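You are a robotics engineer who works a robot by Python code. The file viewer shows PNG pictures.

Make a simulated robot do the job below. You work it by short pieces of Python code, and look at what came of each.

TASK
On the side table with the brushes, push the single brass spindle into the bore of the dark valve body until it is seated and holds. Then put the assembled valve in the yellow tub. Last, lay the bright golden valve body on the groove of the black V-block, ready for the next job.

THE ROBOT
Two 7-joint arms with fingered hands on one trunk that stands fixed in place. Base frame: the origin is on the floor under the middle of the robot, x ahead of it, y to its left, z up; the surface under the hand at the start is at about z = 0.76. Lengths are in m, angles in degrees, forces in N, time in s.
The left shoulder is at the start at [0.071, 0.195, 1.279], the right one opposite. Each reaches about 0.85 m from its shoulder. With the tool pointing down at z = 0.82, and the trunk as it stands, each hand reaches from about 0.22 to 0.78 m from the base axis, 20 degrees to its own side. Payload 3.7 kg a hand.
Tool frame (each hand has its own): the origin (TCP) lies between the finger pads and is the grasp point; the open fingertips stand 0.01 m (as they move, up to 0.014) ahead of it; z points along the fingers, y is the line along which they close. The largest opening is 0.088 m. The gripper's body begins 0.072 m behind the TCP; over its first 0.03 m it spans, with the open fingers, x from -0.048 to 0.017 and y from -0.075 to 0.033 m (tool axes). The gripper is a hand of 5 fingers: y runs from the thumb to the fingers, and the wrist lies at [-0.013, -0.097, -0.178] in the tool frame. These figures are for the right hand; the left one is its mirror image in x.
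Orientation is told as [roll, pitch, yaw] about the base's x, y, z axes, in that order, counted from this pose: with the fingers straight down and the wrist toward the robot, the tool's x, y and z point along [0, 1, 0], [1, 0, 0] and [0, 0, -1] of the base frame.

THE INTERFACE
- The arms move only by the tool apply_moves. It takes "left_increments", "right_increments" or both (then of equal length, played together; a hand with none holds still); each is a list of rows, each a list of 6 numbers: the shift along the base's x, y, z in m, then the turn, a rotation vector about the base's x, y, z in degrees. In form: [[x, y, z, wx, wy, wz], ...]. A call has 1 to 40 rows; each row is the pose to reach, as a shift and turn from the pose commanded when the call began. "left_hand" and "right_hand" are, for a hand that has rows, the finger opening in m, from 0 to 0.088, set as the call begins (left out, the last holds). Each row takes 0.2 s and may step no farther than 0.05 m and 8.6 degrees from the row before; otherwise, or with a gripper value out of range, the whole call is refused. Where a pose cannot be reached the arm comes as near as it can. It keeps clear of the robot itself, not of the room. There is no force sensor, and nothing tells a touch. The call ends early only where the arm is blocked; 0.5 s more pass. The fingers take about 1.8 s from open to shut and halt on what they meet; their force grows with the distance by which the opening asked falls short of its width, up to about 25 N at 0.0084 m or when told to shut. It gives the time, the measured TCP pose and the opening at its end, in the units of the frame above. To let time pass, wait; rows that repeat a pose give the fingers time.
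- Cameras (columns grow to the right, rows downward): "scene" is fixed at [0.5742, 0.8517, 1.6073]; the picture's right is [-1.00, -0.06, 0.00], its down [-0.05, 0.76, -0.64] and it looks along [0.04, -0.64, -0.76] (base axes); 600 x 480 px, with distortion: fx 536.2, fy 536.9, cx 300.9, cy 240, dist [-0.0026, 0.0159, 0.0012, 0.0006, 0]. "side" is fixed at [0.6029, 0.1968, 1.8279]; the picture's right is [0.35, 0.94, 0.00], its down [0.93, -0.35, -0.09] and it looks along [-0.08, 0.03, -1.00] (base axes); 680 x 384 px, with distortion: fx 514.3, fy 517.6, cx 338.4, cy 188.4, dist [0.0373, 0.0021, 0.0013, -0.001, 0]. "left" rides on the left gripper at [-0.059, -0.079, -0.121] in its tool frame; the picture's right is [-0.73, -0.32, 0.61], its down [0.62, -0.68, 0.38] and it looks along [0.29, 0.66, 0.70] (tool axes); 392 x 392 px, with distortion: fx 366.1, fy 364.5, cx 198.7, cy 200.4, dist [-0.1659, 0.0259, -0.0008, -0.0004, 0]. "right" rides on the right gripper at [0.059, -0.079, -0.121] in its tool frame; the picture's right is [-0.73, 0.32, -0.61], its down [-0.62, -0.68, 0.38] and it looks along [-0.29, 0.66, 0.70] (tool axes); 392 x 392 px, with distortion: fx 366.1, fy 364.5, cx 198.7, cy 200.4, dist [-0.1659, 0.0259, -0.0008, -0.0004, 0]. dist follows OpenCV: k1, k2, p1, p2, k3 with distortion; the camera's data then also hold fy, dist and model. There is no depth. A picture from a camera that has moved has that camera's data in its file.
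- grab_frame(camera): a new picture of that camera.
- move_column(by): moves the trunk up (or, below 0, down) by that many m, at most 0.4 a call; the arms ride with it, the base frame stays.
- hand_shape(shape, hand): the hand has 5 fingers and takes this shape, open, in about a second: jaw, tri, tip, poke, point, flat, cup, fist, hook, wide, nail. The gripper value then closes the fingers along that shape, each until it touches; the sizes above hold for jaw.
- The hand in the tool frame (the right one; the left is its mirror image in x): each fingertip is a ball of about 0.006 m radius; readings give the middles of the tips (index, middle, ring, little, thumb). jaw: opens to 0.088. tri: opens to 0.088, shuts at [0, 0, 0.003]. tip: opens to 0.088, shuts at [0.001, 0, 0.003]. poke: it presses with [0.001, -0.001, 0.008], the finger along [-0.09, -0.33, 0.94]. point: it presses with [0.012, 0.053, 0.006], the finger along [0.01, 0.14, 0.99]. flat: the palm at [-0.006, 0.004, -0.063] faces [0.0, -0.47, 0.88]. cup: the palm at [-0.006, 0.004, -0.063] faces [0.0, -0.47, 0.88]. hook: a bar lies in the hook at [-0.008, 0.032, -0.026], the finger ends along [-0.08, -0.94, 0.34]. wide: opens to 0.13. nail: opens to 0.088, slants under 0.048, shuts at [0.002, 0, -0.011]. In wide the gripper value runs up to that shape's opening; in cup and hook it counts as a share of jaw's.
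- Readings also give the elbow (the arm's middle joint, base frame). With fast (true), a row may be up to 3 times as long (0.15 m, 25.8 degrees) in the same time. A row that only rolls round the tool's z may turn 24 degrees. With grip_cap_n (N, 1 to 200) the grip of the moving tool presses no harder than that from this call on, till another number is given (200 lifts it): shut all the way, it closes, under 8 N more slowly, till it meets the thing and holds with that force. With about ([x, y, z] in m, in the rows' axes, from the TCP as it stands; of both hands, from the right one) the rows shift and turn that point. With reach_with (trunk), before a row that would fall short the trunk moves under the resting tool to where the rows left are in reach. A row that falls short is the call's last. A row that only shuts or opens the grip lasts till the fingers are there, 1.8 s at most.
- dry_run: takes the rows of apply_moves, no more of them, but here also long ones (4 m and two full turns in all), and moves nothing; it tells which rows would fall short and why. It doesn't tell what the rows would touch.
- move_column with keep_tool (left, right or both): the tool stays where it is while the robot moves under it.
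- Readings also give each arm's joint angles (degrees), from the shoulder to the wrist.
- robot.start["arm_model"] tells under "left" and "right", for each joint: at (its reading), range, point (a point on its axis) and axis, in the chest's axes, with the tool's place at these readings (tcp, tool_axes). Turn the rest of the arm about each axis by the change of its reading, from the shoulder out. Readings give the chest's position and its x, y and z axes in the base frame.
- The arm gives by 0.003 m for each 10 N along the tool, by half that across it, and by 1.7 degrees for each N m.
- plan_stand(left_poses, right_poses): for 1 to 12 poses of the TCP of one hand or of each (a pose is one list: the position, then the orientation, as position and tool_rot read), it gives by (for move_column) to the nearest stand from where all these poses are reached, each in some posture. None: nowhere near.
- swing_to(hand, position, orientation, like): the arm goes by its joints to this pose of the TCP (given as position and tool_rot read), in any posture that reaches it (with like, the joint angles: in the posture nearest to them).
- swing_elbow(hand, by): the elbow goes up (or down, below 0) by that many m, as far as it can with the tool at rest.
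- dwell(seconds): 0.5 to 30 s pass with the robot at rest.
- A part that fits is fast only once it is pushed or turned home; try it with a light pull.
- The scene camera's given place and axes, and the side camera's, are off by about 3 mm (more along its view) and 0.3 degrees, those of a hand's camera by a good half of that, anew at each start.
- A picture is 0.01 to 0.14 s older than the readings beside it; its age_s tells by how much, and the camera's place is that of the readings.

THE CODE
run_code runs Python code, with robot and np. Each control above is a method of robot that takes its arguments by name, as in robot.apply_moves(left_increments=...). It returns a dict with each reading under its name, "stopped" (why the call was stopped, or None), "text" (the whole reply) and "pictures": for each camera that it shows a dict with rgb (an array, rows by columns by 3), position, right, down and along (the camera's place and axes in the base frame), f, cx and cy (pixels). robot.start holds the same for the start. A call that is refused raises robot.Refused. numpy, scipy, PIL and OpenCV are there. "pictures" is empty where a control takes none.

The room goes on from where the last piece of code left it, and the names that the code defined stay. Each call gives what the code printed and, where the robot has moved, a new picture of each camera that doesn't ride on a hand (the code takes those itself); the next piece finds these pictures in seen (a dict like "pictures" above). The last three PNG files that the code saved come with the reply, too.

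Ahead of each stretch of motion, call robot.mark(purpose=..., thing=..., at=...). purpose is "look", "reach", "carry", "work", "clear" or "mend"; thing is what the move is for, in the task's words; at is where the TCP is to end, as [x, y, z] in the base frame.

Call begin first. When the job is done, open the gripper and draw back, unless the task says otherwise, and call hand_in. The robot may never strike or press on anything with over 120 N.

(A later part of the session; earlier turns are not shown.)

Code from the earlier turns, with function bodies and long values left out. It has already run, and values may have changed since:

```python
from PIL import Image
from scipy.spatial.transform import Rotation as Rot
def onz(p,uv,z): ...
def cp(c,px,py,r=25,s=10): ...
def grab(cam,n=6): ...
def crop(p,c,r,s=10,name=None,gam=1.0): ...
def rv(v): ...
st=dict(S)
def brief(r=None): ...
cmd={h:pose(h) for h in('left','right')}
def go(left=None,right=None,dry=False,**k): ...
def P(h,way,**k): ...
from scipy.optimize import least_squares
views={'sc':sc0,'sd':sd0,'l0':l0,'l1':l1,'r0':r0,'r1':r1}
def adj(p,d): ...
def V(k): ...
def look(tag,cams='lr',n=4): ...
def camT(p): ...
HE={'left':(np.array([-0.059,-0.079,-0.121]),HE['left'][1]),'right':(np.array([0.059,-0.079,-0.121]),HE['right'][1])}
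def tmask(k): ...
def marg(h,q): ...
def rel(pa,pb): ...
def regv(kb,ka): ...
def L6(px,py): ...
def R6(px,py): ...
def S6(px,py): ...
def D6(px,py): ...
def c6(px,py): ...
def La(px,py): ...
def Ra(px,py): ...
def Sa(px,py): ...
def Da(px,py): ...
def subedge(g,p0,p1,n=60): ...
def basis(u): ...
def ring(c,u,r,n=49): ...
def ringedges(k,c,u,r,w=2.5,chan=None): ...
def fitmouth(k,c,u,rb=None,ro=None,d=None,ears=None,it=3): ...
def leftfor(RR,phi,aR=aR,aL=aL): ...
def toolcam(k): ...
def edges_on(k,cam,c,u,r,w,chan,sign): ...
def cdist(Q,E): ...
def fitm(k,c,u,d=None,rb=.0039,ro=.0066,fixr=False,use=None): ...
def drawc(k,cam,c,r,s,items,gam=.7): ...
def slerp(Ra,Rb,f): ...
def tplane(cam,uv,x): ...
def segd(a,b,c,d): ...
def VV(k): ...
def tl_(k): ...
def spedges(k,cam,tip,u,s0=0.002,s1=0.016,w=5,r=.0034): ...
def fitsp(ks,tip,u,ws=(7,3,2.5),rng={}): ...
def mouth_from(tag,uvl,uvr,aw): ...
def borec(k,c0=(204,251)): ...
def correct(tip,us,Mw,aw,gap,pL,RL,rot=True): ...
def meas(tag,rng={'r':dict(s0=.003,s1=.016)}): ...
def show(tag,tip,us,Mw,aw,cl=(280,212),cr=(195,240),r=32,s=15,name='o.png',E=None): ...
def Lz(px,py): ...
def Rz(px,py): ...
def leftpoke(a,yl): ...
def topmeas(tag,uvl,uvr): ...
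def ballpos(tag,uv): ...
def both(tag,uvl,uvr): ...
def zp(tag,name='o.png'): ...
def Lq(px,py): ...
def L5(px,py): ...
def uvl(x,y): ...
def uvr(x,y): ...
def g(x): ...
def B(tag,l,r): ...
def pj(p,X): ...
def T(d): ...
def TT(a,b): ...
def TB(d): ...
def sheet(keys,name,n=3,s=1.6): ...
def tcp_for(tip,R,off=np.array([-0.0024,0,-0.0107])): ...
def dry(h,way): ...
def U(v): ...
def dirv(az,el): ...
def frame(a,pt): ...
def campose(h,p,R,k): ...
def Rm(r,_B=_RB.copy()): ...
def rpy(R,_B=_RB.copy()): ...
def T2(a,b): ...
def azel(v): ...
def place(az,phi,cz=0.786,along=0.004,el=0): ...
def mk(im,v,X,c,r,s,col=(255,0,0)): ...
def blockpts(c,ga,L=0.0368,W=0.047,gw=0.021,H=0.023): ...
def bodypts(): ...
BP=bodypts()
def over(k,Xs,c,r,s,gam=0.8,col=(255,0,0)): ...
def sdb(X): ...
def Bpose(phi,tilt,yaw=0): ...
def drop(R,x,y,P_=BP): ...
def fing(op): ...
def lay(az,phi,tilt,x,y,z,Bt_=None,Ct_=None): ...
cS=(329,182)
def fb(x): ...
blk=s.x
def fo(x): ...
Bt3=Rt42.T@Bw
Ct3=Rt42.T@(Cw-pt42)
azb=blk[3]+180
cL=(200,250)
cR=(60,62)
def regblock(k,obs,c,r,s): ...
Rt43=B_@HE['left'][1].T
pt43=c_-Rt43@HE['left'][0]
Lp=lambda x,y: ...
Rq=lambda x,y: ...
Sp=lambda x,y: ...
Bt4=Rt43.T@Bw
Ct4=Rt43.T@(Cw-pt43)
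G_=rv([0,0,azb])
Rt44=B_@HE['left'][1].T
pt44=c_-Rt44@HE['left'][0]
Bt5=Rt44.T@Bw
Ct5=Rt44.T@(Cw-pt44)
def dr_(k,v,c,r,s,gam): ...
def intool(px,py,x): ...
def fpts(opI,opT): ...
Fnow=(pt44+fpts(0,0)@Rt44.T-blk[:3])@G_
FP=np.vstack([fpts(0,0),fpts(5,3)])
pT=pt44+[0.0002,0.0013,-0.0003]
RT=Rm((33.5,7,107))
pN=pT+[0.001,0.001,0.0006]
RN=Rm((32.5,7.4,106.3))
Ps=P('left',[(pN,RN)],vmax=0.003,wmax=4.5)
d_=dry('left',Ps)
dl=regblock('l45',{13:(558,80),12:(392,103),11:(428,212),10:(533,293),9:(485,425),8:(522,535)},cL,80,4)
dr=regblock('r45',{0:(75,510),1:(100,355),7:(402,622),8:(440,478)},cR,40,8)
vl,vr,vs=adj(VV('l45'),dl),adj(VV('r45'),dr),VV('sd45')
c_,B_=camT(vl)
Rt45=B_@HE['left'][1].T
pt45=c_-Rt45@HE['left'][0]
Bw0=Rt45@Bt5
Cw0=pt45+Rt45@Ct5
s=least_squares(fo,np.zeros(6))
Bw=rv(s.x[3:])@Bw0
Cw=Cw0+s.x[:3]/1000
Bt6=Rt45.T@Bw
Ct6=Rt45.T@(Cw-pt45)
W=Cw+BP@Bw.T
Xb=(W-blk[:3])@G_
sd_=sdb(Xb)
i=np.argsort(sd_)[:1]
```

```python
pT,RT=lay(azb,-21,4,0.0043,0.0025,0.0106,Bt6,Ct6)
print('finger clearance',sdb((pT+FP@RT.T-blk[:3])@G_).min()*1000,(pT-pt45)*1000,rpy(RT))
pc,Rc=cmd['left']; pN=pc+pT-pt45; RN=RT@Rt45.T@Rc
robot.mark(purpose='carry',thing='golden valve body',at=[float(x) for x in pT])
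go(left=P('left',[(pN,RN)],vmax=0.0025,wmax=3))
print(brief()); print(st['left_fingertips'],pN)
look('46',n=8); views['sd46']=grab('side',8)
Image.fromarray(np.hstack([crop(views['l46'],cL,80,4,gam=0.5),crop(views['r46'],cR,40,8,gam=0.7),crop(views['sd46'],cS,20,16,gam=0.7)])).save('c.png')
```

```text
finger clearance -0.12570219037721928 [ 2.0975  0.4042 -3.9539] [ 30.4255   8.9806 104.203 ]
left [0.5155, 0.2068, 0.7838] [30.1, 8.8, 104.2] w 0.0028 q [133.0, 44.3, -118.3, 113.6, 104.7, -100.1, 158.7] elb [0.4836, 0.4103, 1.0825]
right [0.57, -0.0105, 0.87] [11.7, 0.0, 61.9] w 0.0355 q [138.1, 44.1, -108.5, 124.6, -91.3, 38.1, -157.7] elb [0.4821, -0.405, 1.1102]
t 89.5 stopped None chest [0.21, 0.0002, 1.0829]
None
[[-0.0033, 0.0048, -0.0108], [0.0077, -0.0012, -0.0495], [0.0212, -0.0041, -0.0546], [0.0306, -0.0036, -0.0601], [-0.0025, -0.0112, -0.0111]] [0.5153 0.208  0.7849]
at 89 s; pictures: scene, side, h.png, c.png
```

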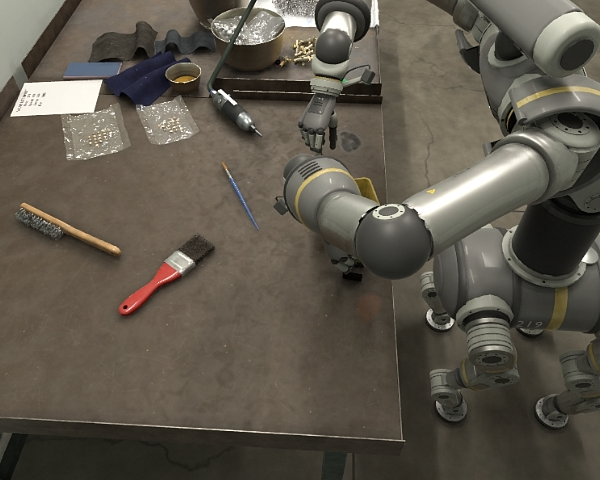

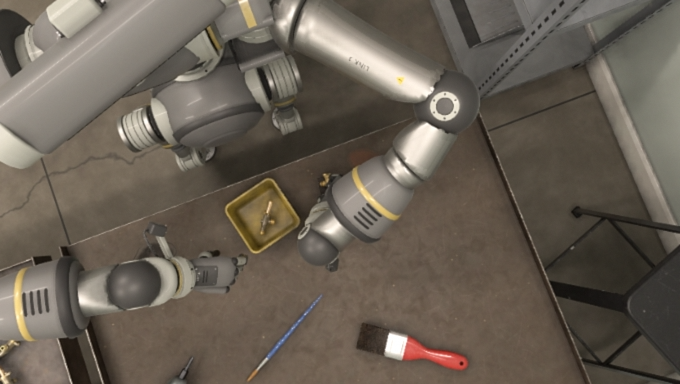

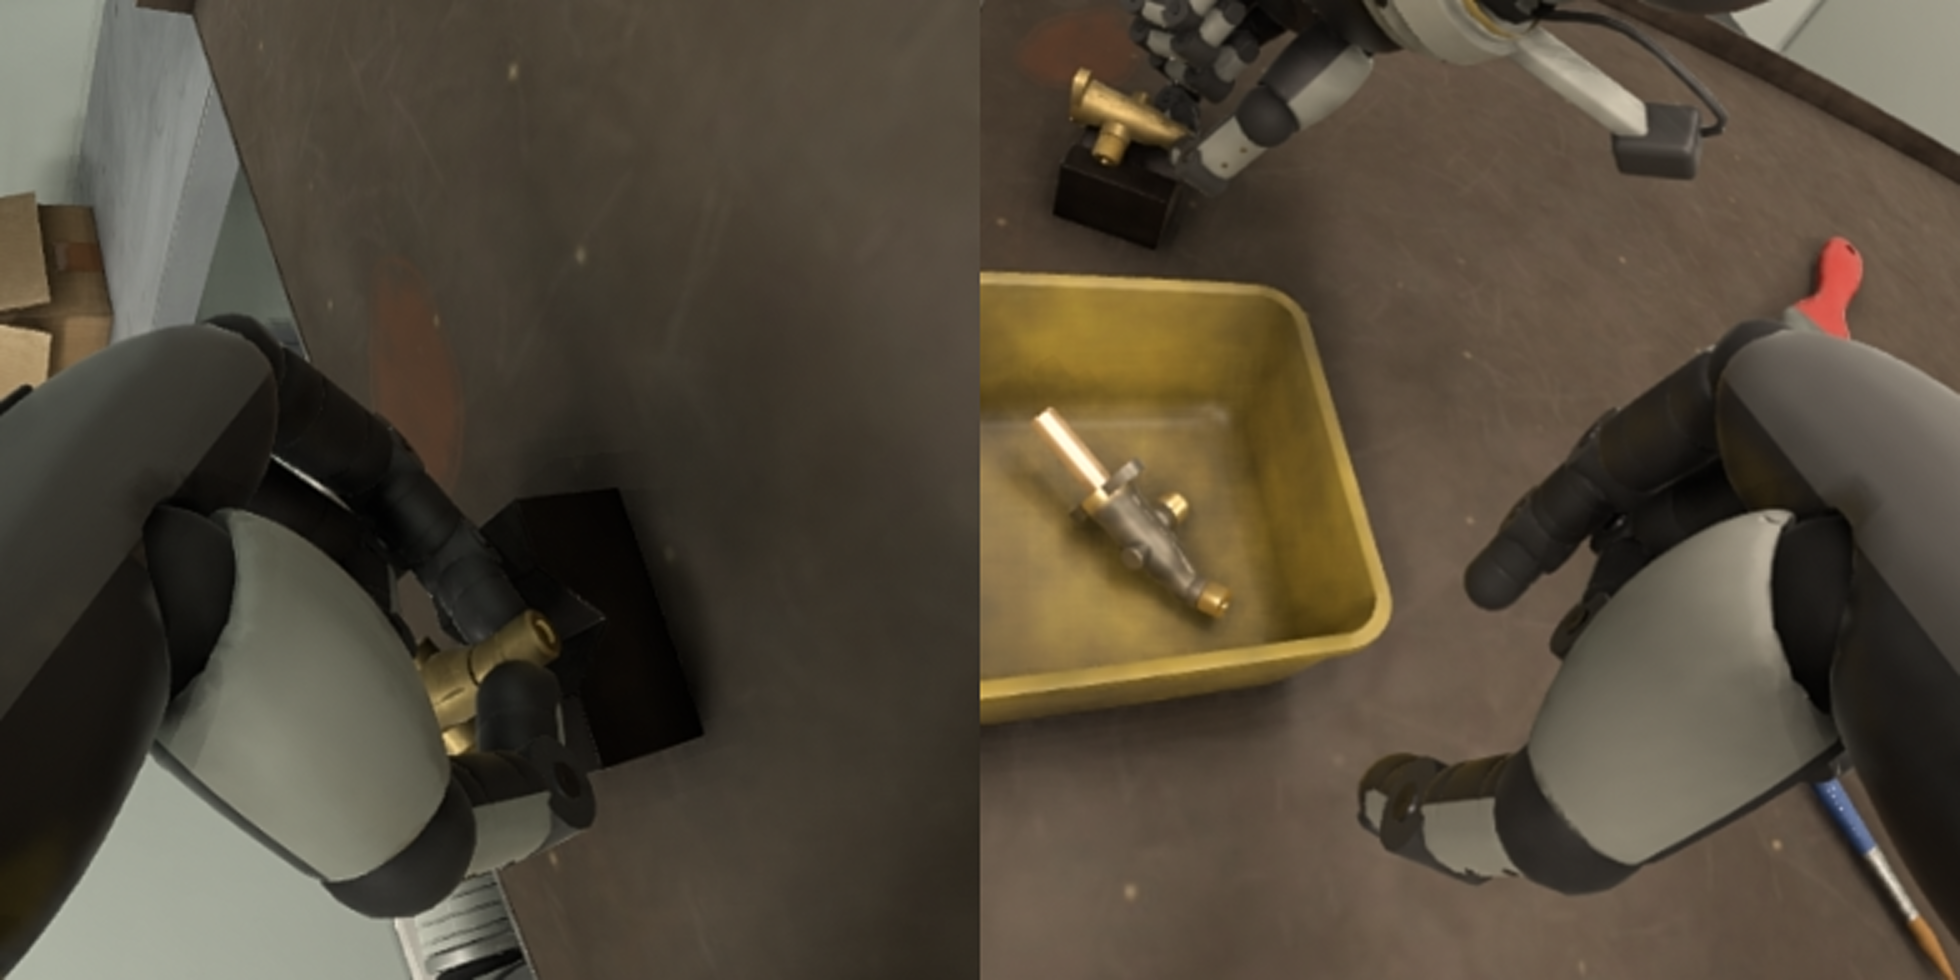

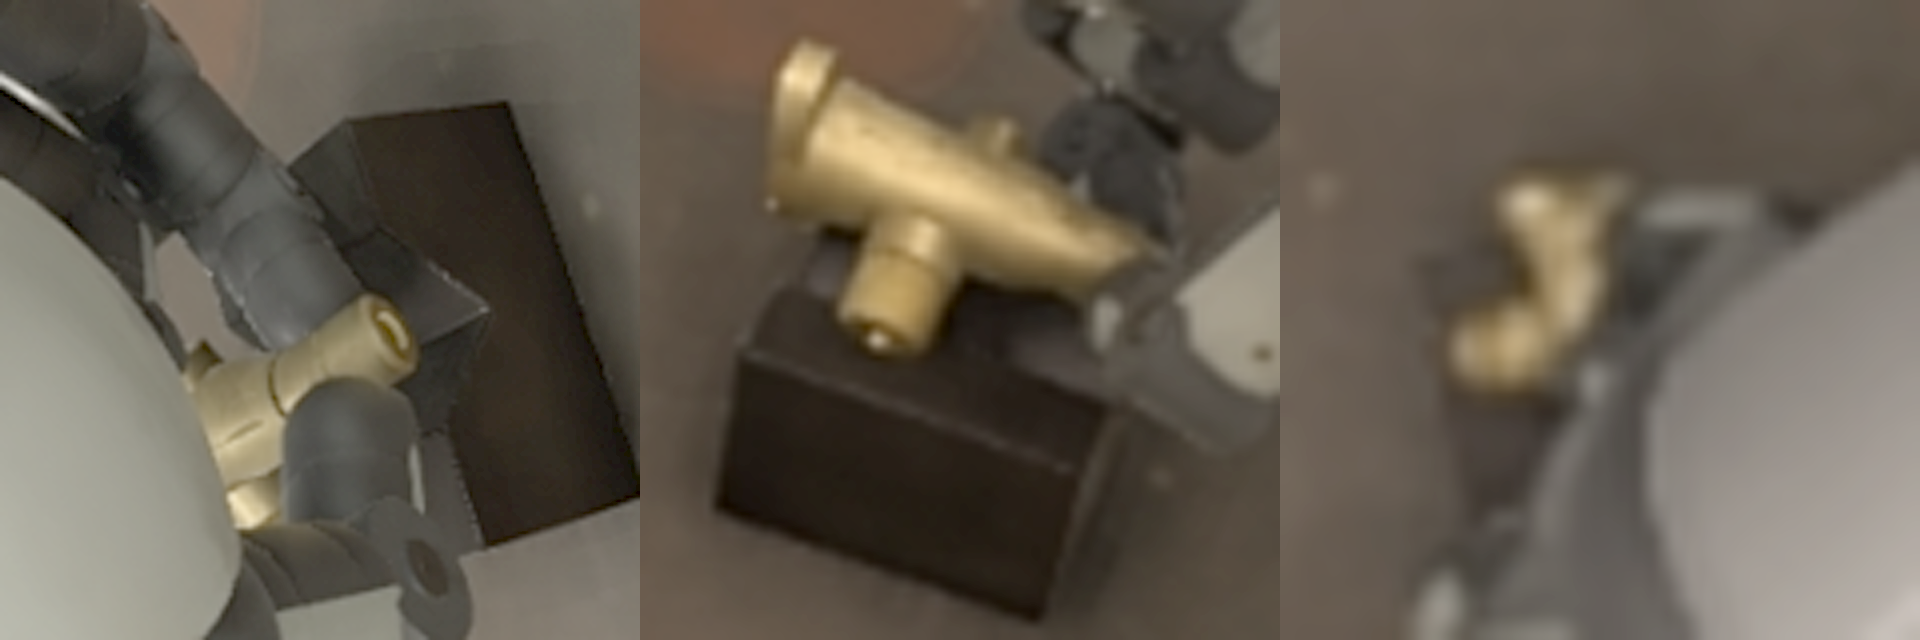

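```python
pc,Rc=cmd['left']
robot.mark(purpose='clear',thing='golden valve body',at=[0.57,0.23,0.86])
go(left=[(pc+[0,0,0.001],Rc),(pc+[0,0,0.002],Rc),(pc+[0,0,0.002],Rc)],left_hand=0.016)
print(brief()); print(st['left_fingertips'])
look('47',n=6); views['sd47']=grab('side',8)
Image.fromarray(np.hstack([crop(views['l47'],cL,80,4,gam=0.5),crop(views['r47'],cR,40,8,gam=0.7),crop(views['sd47'],cS,20,16,gam=0.7)])).save('c.png')
```

```text
left [0.5168, 0.2072, 0.787] [30.2, 8.7, 104.2] w 0.0163 q [133.3, 44.4, -118.2, 113.7, 105.0, -100.3, 158.7] elb [0.4842, 0.4075, 1.082]
right [0.57, -0.0105, 0.8699] [11.7, 0.0, 61.9] w 0.0355 q [138.1, 44.1, -108.5, 124.6, -91.3, 38.1, -157.7] elb [0.4821, -0.405, 1.1102]
t 90.5 stopped None chest [0.2101, 0.0002, 1.0828]
None
[[-0.0022, 0.0127, -0.0115], [0.0071, -0.0033, -0.0465], [0.0212, -0.0041, -0.0546], [0.0311, -0.004, -0.0584], [-0.0016, -0.0174, -0.0116]]
at 90 s; pictures: scene, side, h.png, c.png
```

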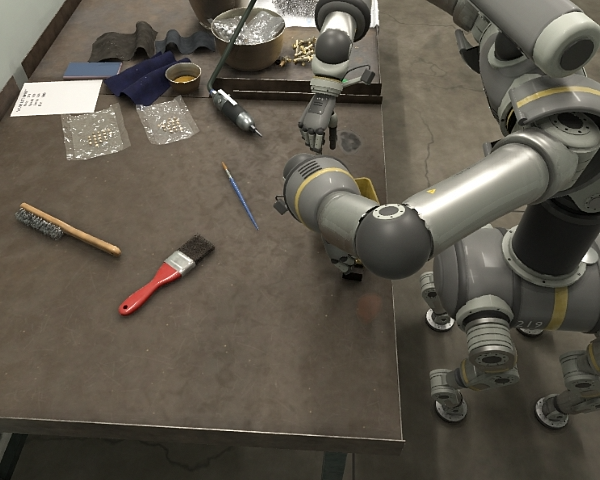

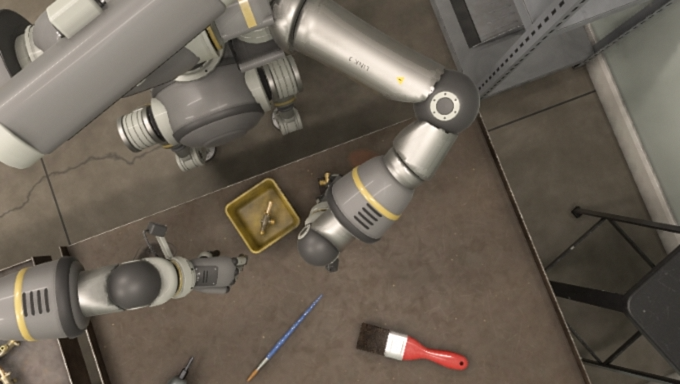

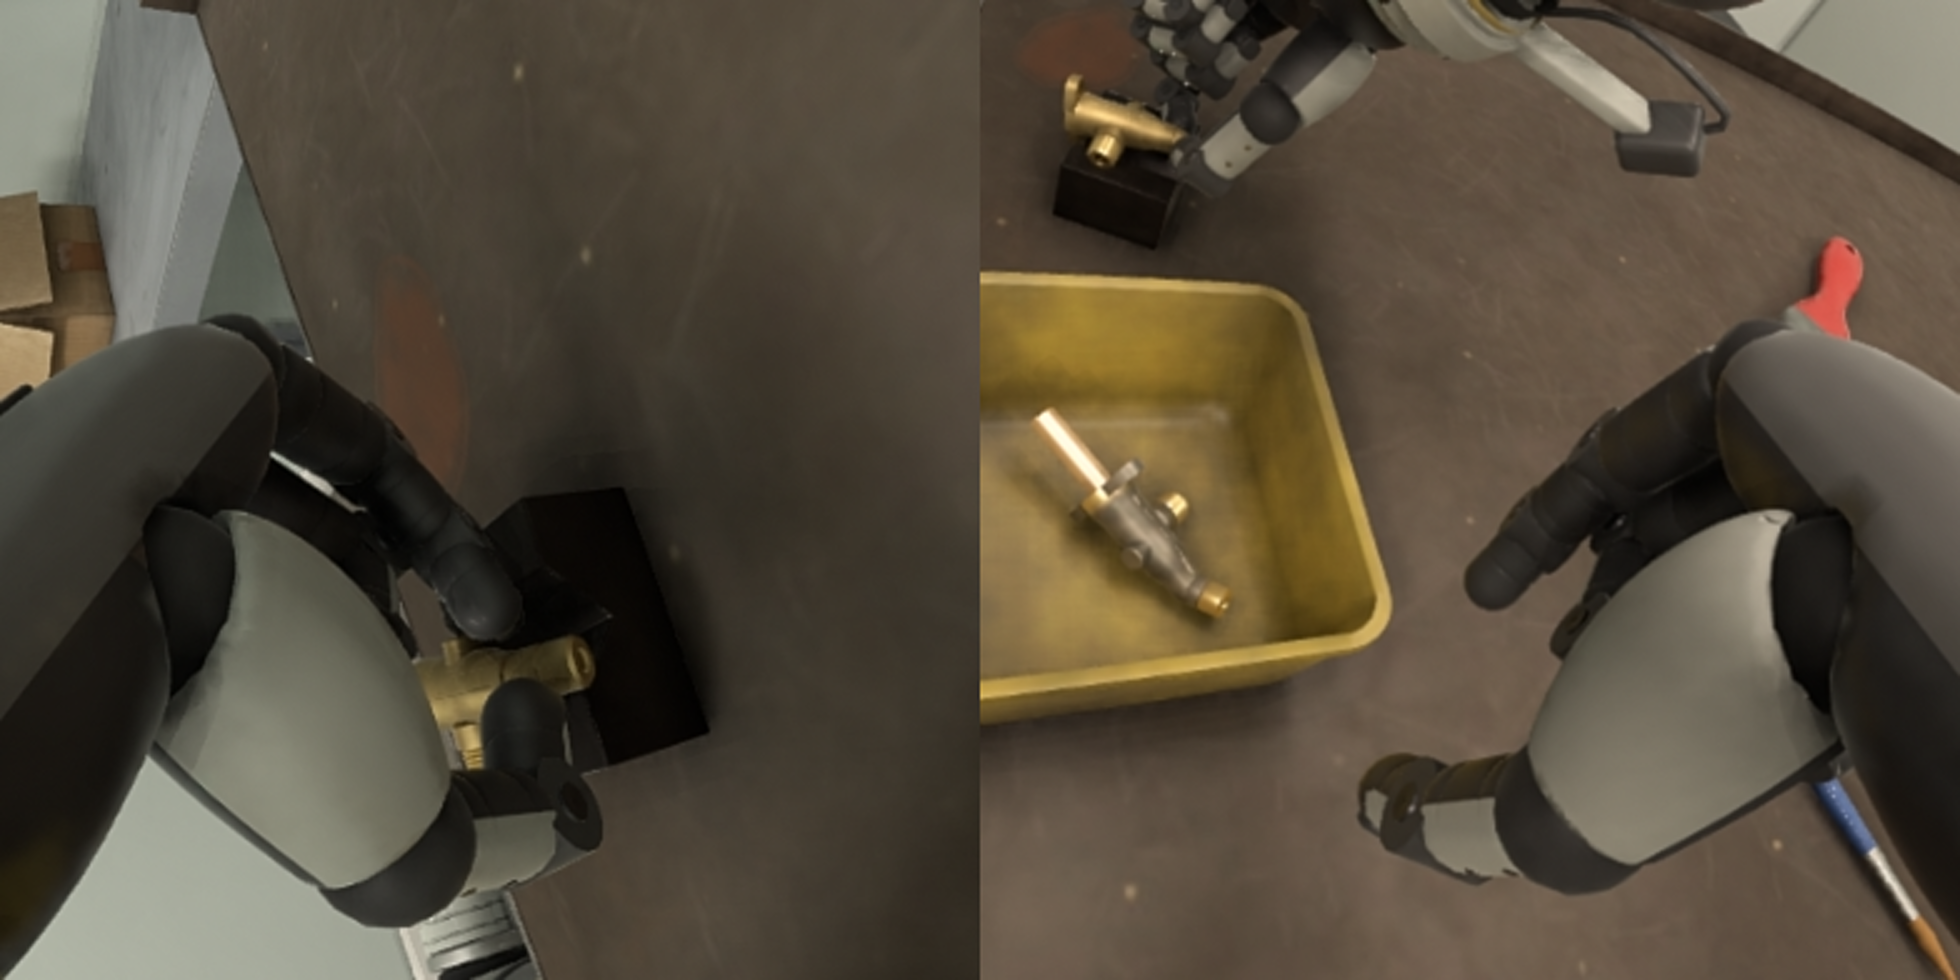

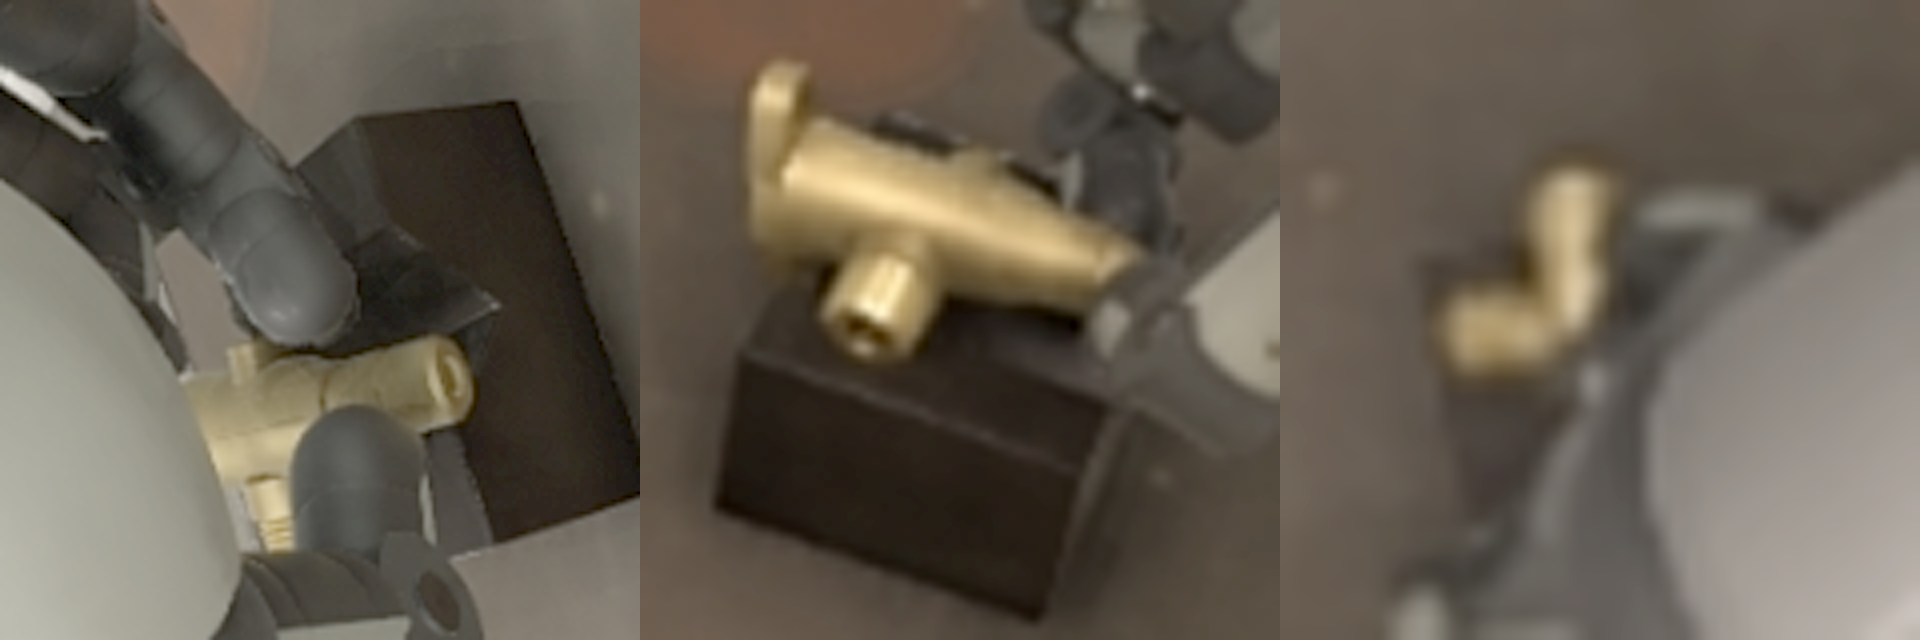

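```python
dl=regblock('l47',{13:(515,100),12:(357,120),11:(390,225),10:(500,305),8:(492,542)},cL,80,4)
dr=regblock('r47',{0:(75,510),1:(100,355),7:(402,622),8:(440,475)},cR,40,8)
vl,vr,vs=adj(VV('l47'),dl),adj(VV('r47'),dr),VV('sd47')
c_,B_=camT(vl); Rt47=B_@HE['left'][1].T; pt47=c_-Rt47@HE['left'][0]; print('true tool',pt47,rpy(Rt47))
obs=[(vl,(-25.4,0,-7),Lp(450,378),1),(vl,(-16.5,0,-0.3),Lp(345,400),0.5),(vl,(-0.4,-9,0),Lp(252,347),1),
(vr,(1,17.4,0),Rq(222,325),1),(vr,(18,0,14),Rq(140,78),1),(vr,(18.5,0,0.5),Rq(138,178),0.7),(vr,(-11,0,0.3),Rq(395,250),0.5),
(vs,(1,17.4,0),Sp(165,335),1.5),(vs,(18,0,14),Sp(290,185),1.5),(vs,(10,0,0.5),Sp(288,255),1.5)]
def fitbody(obs,Bw0,Cw0):
    def fo(x):
        Bw=rv(x[3:])@Bw0; Cw=Cw0+x[:3]/1000
        return np.concatenate([w*(pj(v,Cw+Bw@np.array(b)/1000)-u) for v,b,u,w in obs])
    s=least_squares(fo,np.zeros(6)); print('res',np.abs(s.fun).max().round(1))
    Bw=rv(s.x[3:])@Bw0; Cw=Cw0+s.x[:3]/1000
    print('in block frame',(G_.T@(Cw-blk[:3])*1000).round(1),'phi,tilt,yaw',Rot.from_matrix(G_.T@Bw).as_euler('xyz',degrees=True).round(1))
    Xb=(Cw+BP@Bw.T-blk[:3])@G_; sd_=sdb(Xb)
    for n,m in dict(port=BP[:,1]>0.007,boss=BP[:,1]<-0.0066,nozzle=BP[:,0]<-0.016,flange=BP[:,0]>0.0164,mid=(np.abs(BP[:,1])<0.0066)&(np.abs(BP[:,0])<0.016)).items():
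        i=np.argmin(sd_[m]); print(' ',n,(sd_[m][i]*1000).round(1),(Xb[m][i]*1000).round(1))
    return Bw,Cw
Bw7,Cw7=fitbody(obs,Bw,Cw)
W=Cw7+BP@Bw7.T
for i in (0,4):
    X=pt47+Rt47@np.array(st['left_fingertips'][i]); print('ball',((X-blk[:3])@G_*1000).round(1),'gap',(np.linalg.norm(W-X,axis=1).min()*1000-6).round(1))
```

```text
l47 [ 0.7 -0.6  0. ] [-0.    0.   -0.01] 0.59
r47 [-0.2 -0.2 -0.3] [ 0.03 -0.07  0.06] 0.33
true tool [0.5155 0.2058 0.7866] [ 30.0458   8.9292 104.0614]
res 2.1
in block frame [4.9 4.1 7. ] phi,tilt,yaw [ 0.6  1.4 -4.6]
  port 2.5 [ 6.8 11.   2.5]
  boss 7.1 [ 4.8 -4.9  4.1]
  nozzle -0.1 [-18.6   9.5  -1.8]
  flange 2.2 [20.9  2.1 -8.4]
  mid 3.1 [6.7 9.  2.5]
ball [-11.1 -10.4  10.5] gap 4.2
ball [-22.8  16.9  15.6] gap 7.1
at 90 s; pictures: none, as the robot has not moved
```

```python
pc,Rc=cmd['left']
pE=pc+[0.05,0.0,0.065]
v=campose('left',pE,Rc,'l47'); print([pj(v,X).round() for X in (Cw7,Cw7+Bw7@[0.02,0,0],Cw7+Bw7@[-0.025,0,-0.007])])
Ps=P('left',[(pc+[0.006,0,0.015],Rc),(pE,Rc)],vmax=0.018); d_=dry('left',Ps); print(len(Ps),d_); assert 'every row' in d_
robot.mark(purpose='clear',thing='golden valve body',at=[float(x) for x in pE])
go(left=Ps)
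print(brief())
look('48',n=8); views['sd48']=grab('side',8); views['sc48']=grab('scene',8)
cL=tuple(np.round(pj(VV('l48'),blk[:3]+[0,0,0.002])).astype(int)); print(cL)
Image.fromarray(np.hstack([crop(views['l48'],cL,64,5,gam=0.5),crop(views['r48'],cR,40,8,gam=0.7),crop(views['sd48'],cS,20,16,gam=0.7)])).save('c.png')
```

```text
[array([240., 289.]), array([224., 293.]), array([273., 281.])]
6 every row is in reach
left [0.565, 0.2077, 0.8519] [30.3, 8.7, 104.2] w 0.0172 q [142.4, 41.1, -118.1, 105.4, 112.4, -106.3, 151.5] elb [0.4879, 0.3952, 1.1271]
right [0.57, -0.0106, 0.8698] [11.7, 0.0, 61.9] w 0.0355 q [138.4, 44.2, -108.4, 124.8, -91.3, 38.2, -157.6] elb [0.4818, -0.4067, 1.1095]
t 92.2 stopped None chest [0.2103, 0.0, 1.0801]
None
(np.int64(251), np.int64(279))
at 92 s; pictures: scene, side, h.png, c.png
```

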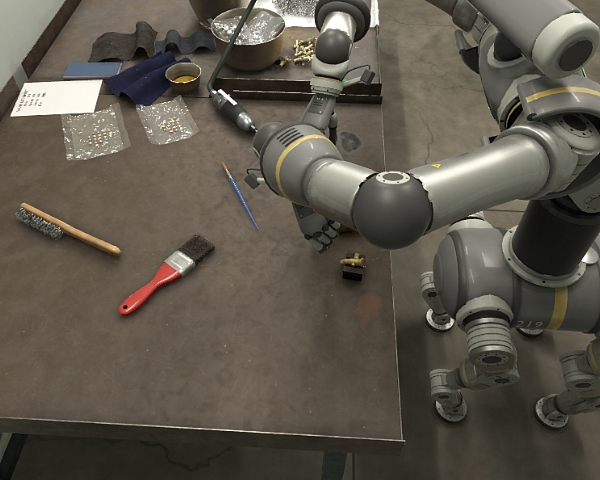

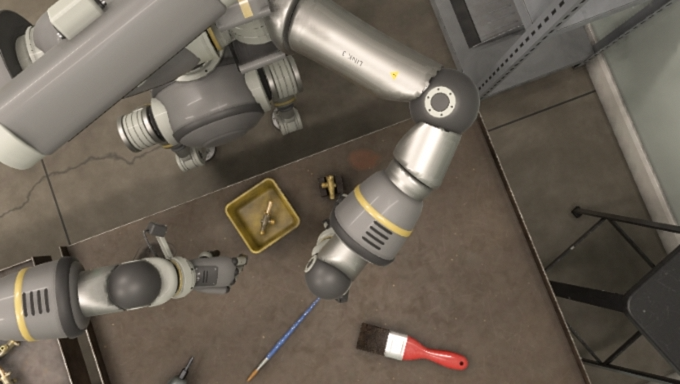

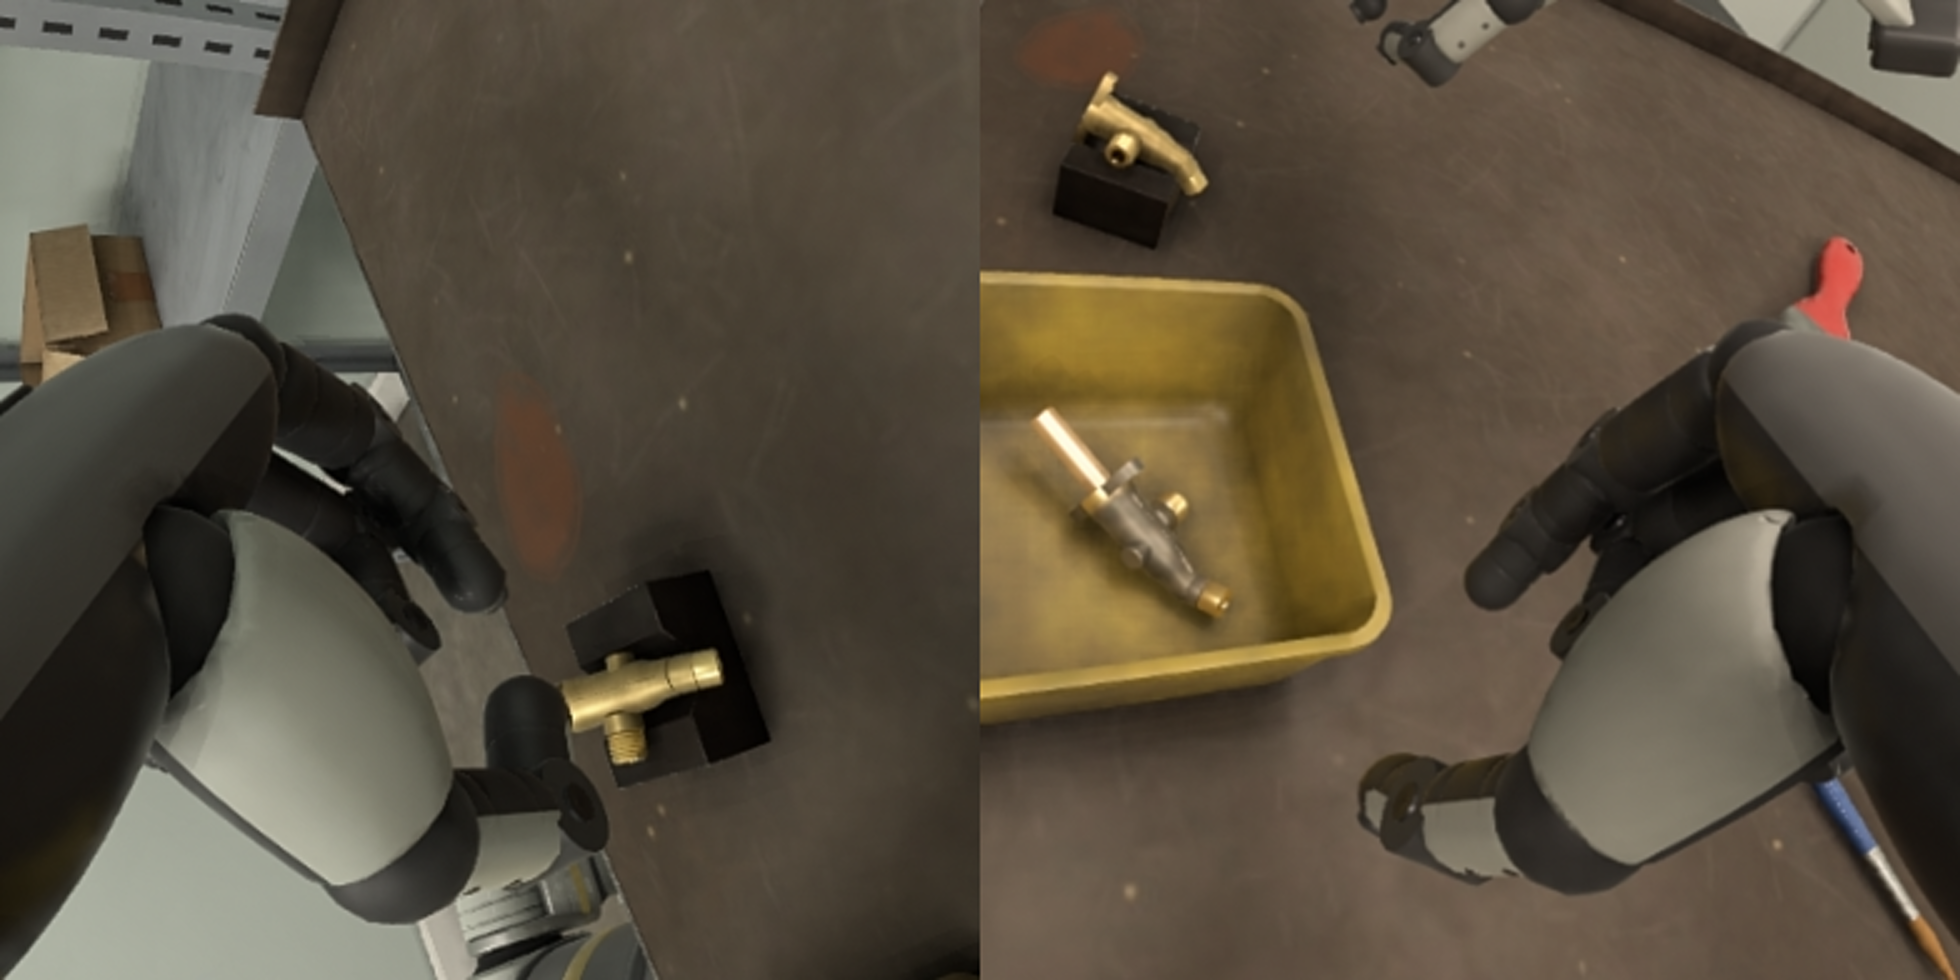

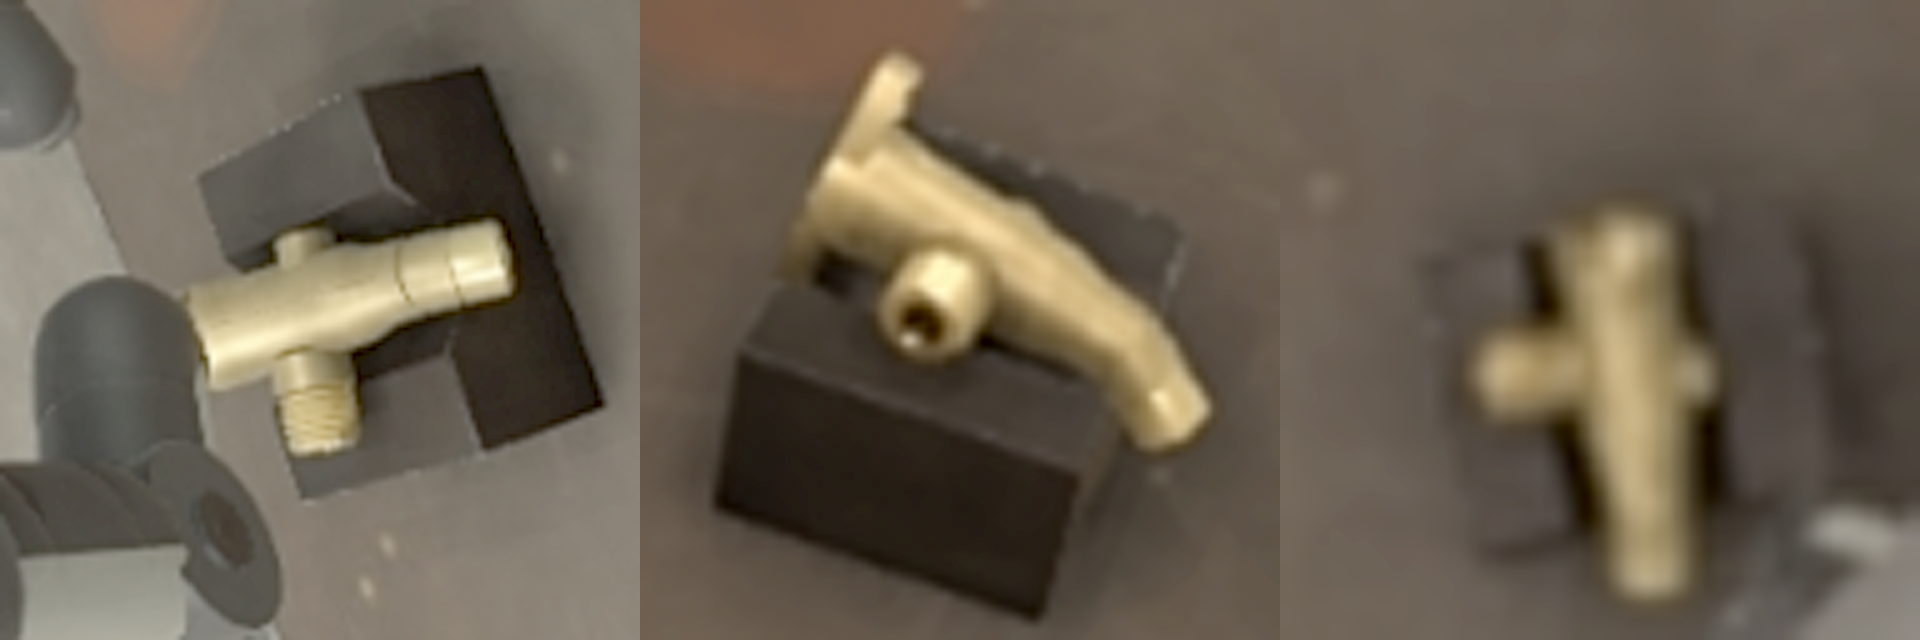

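```python
dl=regblock('l48',{13:(480,68),12:(358,93),11:(392,182),9:(450,350),8:(485,450),7:(603,405),1:(303,497),5:(198,178)},cL,64,5)
dr=regblock('r48',{0:(75,510),1:(100,355),7:(402,622),8:(440,475),12:(548,230)},cR,40,8)
vl,vr,vs=adj(VV('l48'),dl),adj(VV('r48'),dr),VV('sd48')
Lp=lambda x,y:np.array(cp(cL,x,y,64,5))
obs=[(vl,(-25.4,0,-7),Lp(508,257),1),(vl,(-16.5,0,-0.3),Lp(402,276),0.7),(vl,(-0.4,-9,0),Lp(300,235),1),(vl,(1,17.4,0),Lp(325,445),1),
(vr,(1,17.4,0),Rq(280,322),1),(vr,(18,0,14),Rq(258,70),1),(vr,(18.5,0,0.5),Rq(195,175),0.7),(vr,(-25.4,0,-7),Rq(537,430),1),
(vs,(1,17.4,0),Sp(200,378),1.5),(vs,(18,0,14),Sp(350,240),1.5),(vs,(-25.4,0,-7),Sp(372,592),1.5)]
Bw8,Cw8=fitbody(obs,Bw7,Cw7)
import time; time.sleep(2)
r2=grab('right',8); l2_=grab('left',8)
print('change right',np.abs(r2['rgb'][20:90,30:100].astype(float)-views['r48']['rgb'][20:90,30:100]).max(),'left',np.abs(l2_['rgb'][240:320,215:300].astype(float)-views['l48']['rgb'][240:320,215:300]).max())
# spindle in the tub
k='r48'; top_=onz(VV(k),c6(1043-980,414),0.781); mo_=onz(VV(k),c6(1099-980,491),0.776); print('protrusion approx',np.linalg.norm(top_-mo_))
Image.fromarray(np.vstack([np.hstack([views['sc']['rgb'],views['sc48']['rgb']]),np.pad(np.hstack([views['sd']['rgb'][:,40:640],views['sd48']['rgb'][:,40:640]]),((0,0),(0,0),(0,0)))])).save('d.png')
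Image.fromarray(np.hstack([crop(views['r48'],(60,205),60,6,gam=0.8),crop(views['sc48'],(353,263),24,15,gam=0.7)])).save('e.png')
```

```text
l48 [ 0.2  1.2 -0.8] [-0.06  0.06  0.15] 0.5
r48 [-0.4 -0.5 -0. ] [-0.05 -0.1   0.12] 0.98
res 2.0
in block frame [-1.4 -0.5  4.2] phi,tilt,yaw [ 8.  -8.9 -4.8]
  port 1.4 [-0.2 11.1  1.4]
  boss 1.4 [-2.3 -9.   0.2]
  nozzle 1.0 [-19.1   5.2  -4.3]
  flange 0.6 [17.  -2.7 -7.3]
  mid 3.0 [-11.1   4.6  -2. ]
change right 3.0 left 6.0
protrusion approx 0.026446093910889285
at 92 s; pictures: d.png, e.png
```

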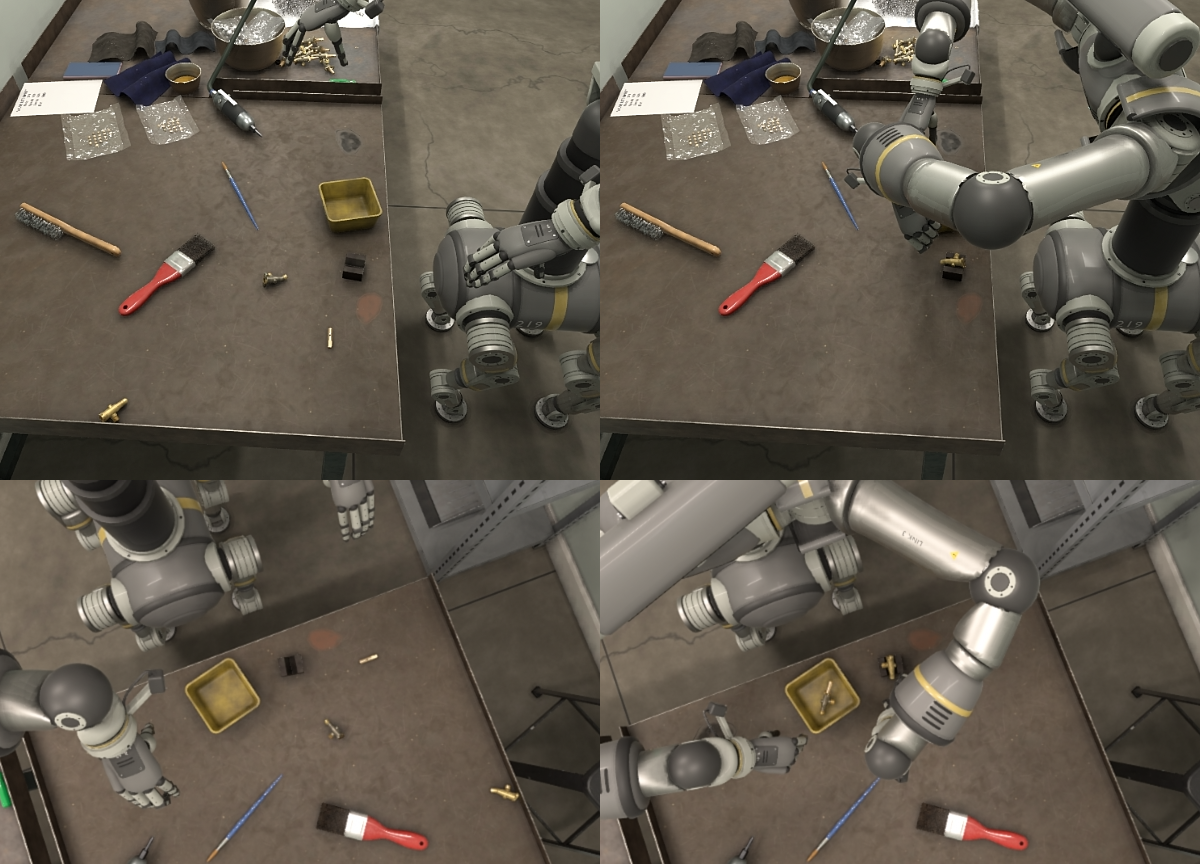

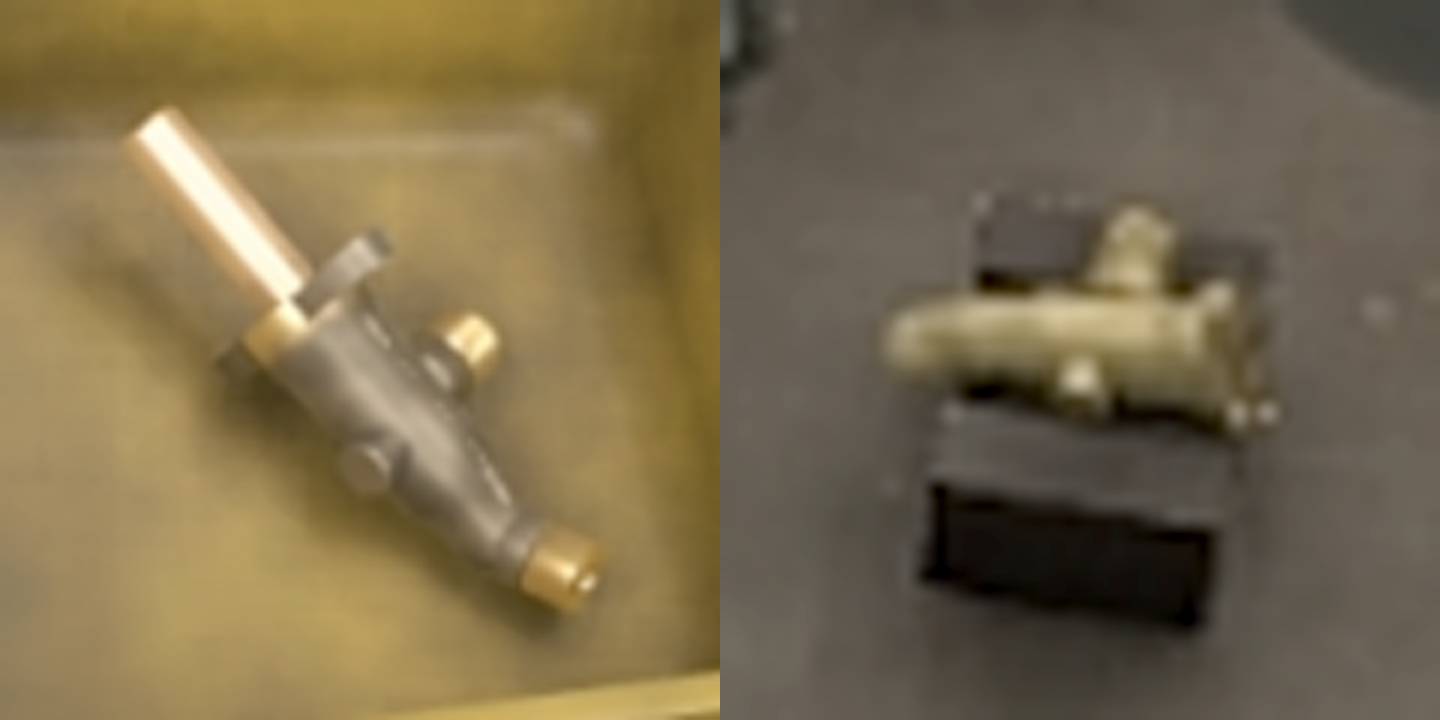

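```python
pc,Rc=cmd['left']; pr,Rr=cmd['right']
pE=pc+[0.035,0.06,0.04]; RE=rv([0,0,-15])@Rc
PL=P('left',[(pE,RE)],vmax=0.014,wmax=4); PR=P('right',[(pr+[0,-0.015,0.025],Rr)],vmax=0.006)
for h,Ps in(('left',PL),('right',PR)):
    d_=dry(h,Ps); print(h,len(Ps),d_,Ps[-1][0],rpy(Ps[-1][1])); assert 'every row' in d_
robot.mark(purpose='clear',thing='golden valve body',at=[float(x) for x in pE])
go(left=PL,right=PR,left_hand=0.088,right_hand=0.088)
print(brief())
look('49',n=4); views['sd49']=grab('side',8); views['sc49']=grab('scene',8)
Image.fromarray(np.hstack([crop(views['sd48'],cS,20,12,gam=0.7),crop(views['sd49'],cS,20,12,gam=0.7),crop(views['sc48'],(353,263),20,12,gam=0.7),crop(views['sc49'],(353,263),20,12,gam=0.7)])).save('c.png')
```

```text
left 7 every row is in reach [0.6003 0.268  0.8919] [29.1485  9.0822 88.3634]
right 6 every row is in reach [ 0.57  -0.025  0.895] [12.  0. 62.]
left [0.6005, 0.2674, 0.892] [30.5, 9.2, 89.2] w 0.0815 q [147.5, 44.3, -119.2, 101.1, 102.3, -112.5, 128.1] elb [0.4702, 0.4098, 1.1456]
right [0.5692, -0.0248, 0.8939] [11.7, 0.0, 61.9] w 0.0795 q [141.0, 47.3, -107.0, 125.5, -85.2, 40.5, -162.0] elb [0.4677, -0.4185, 1.1228]
t 94.0 stopped None chest [0.2087, 0.0002, 1.0813]
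None
at 96 s; pictures: scene, side, h.png, c.png
```

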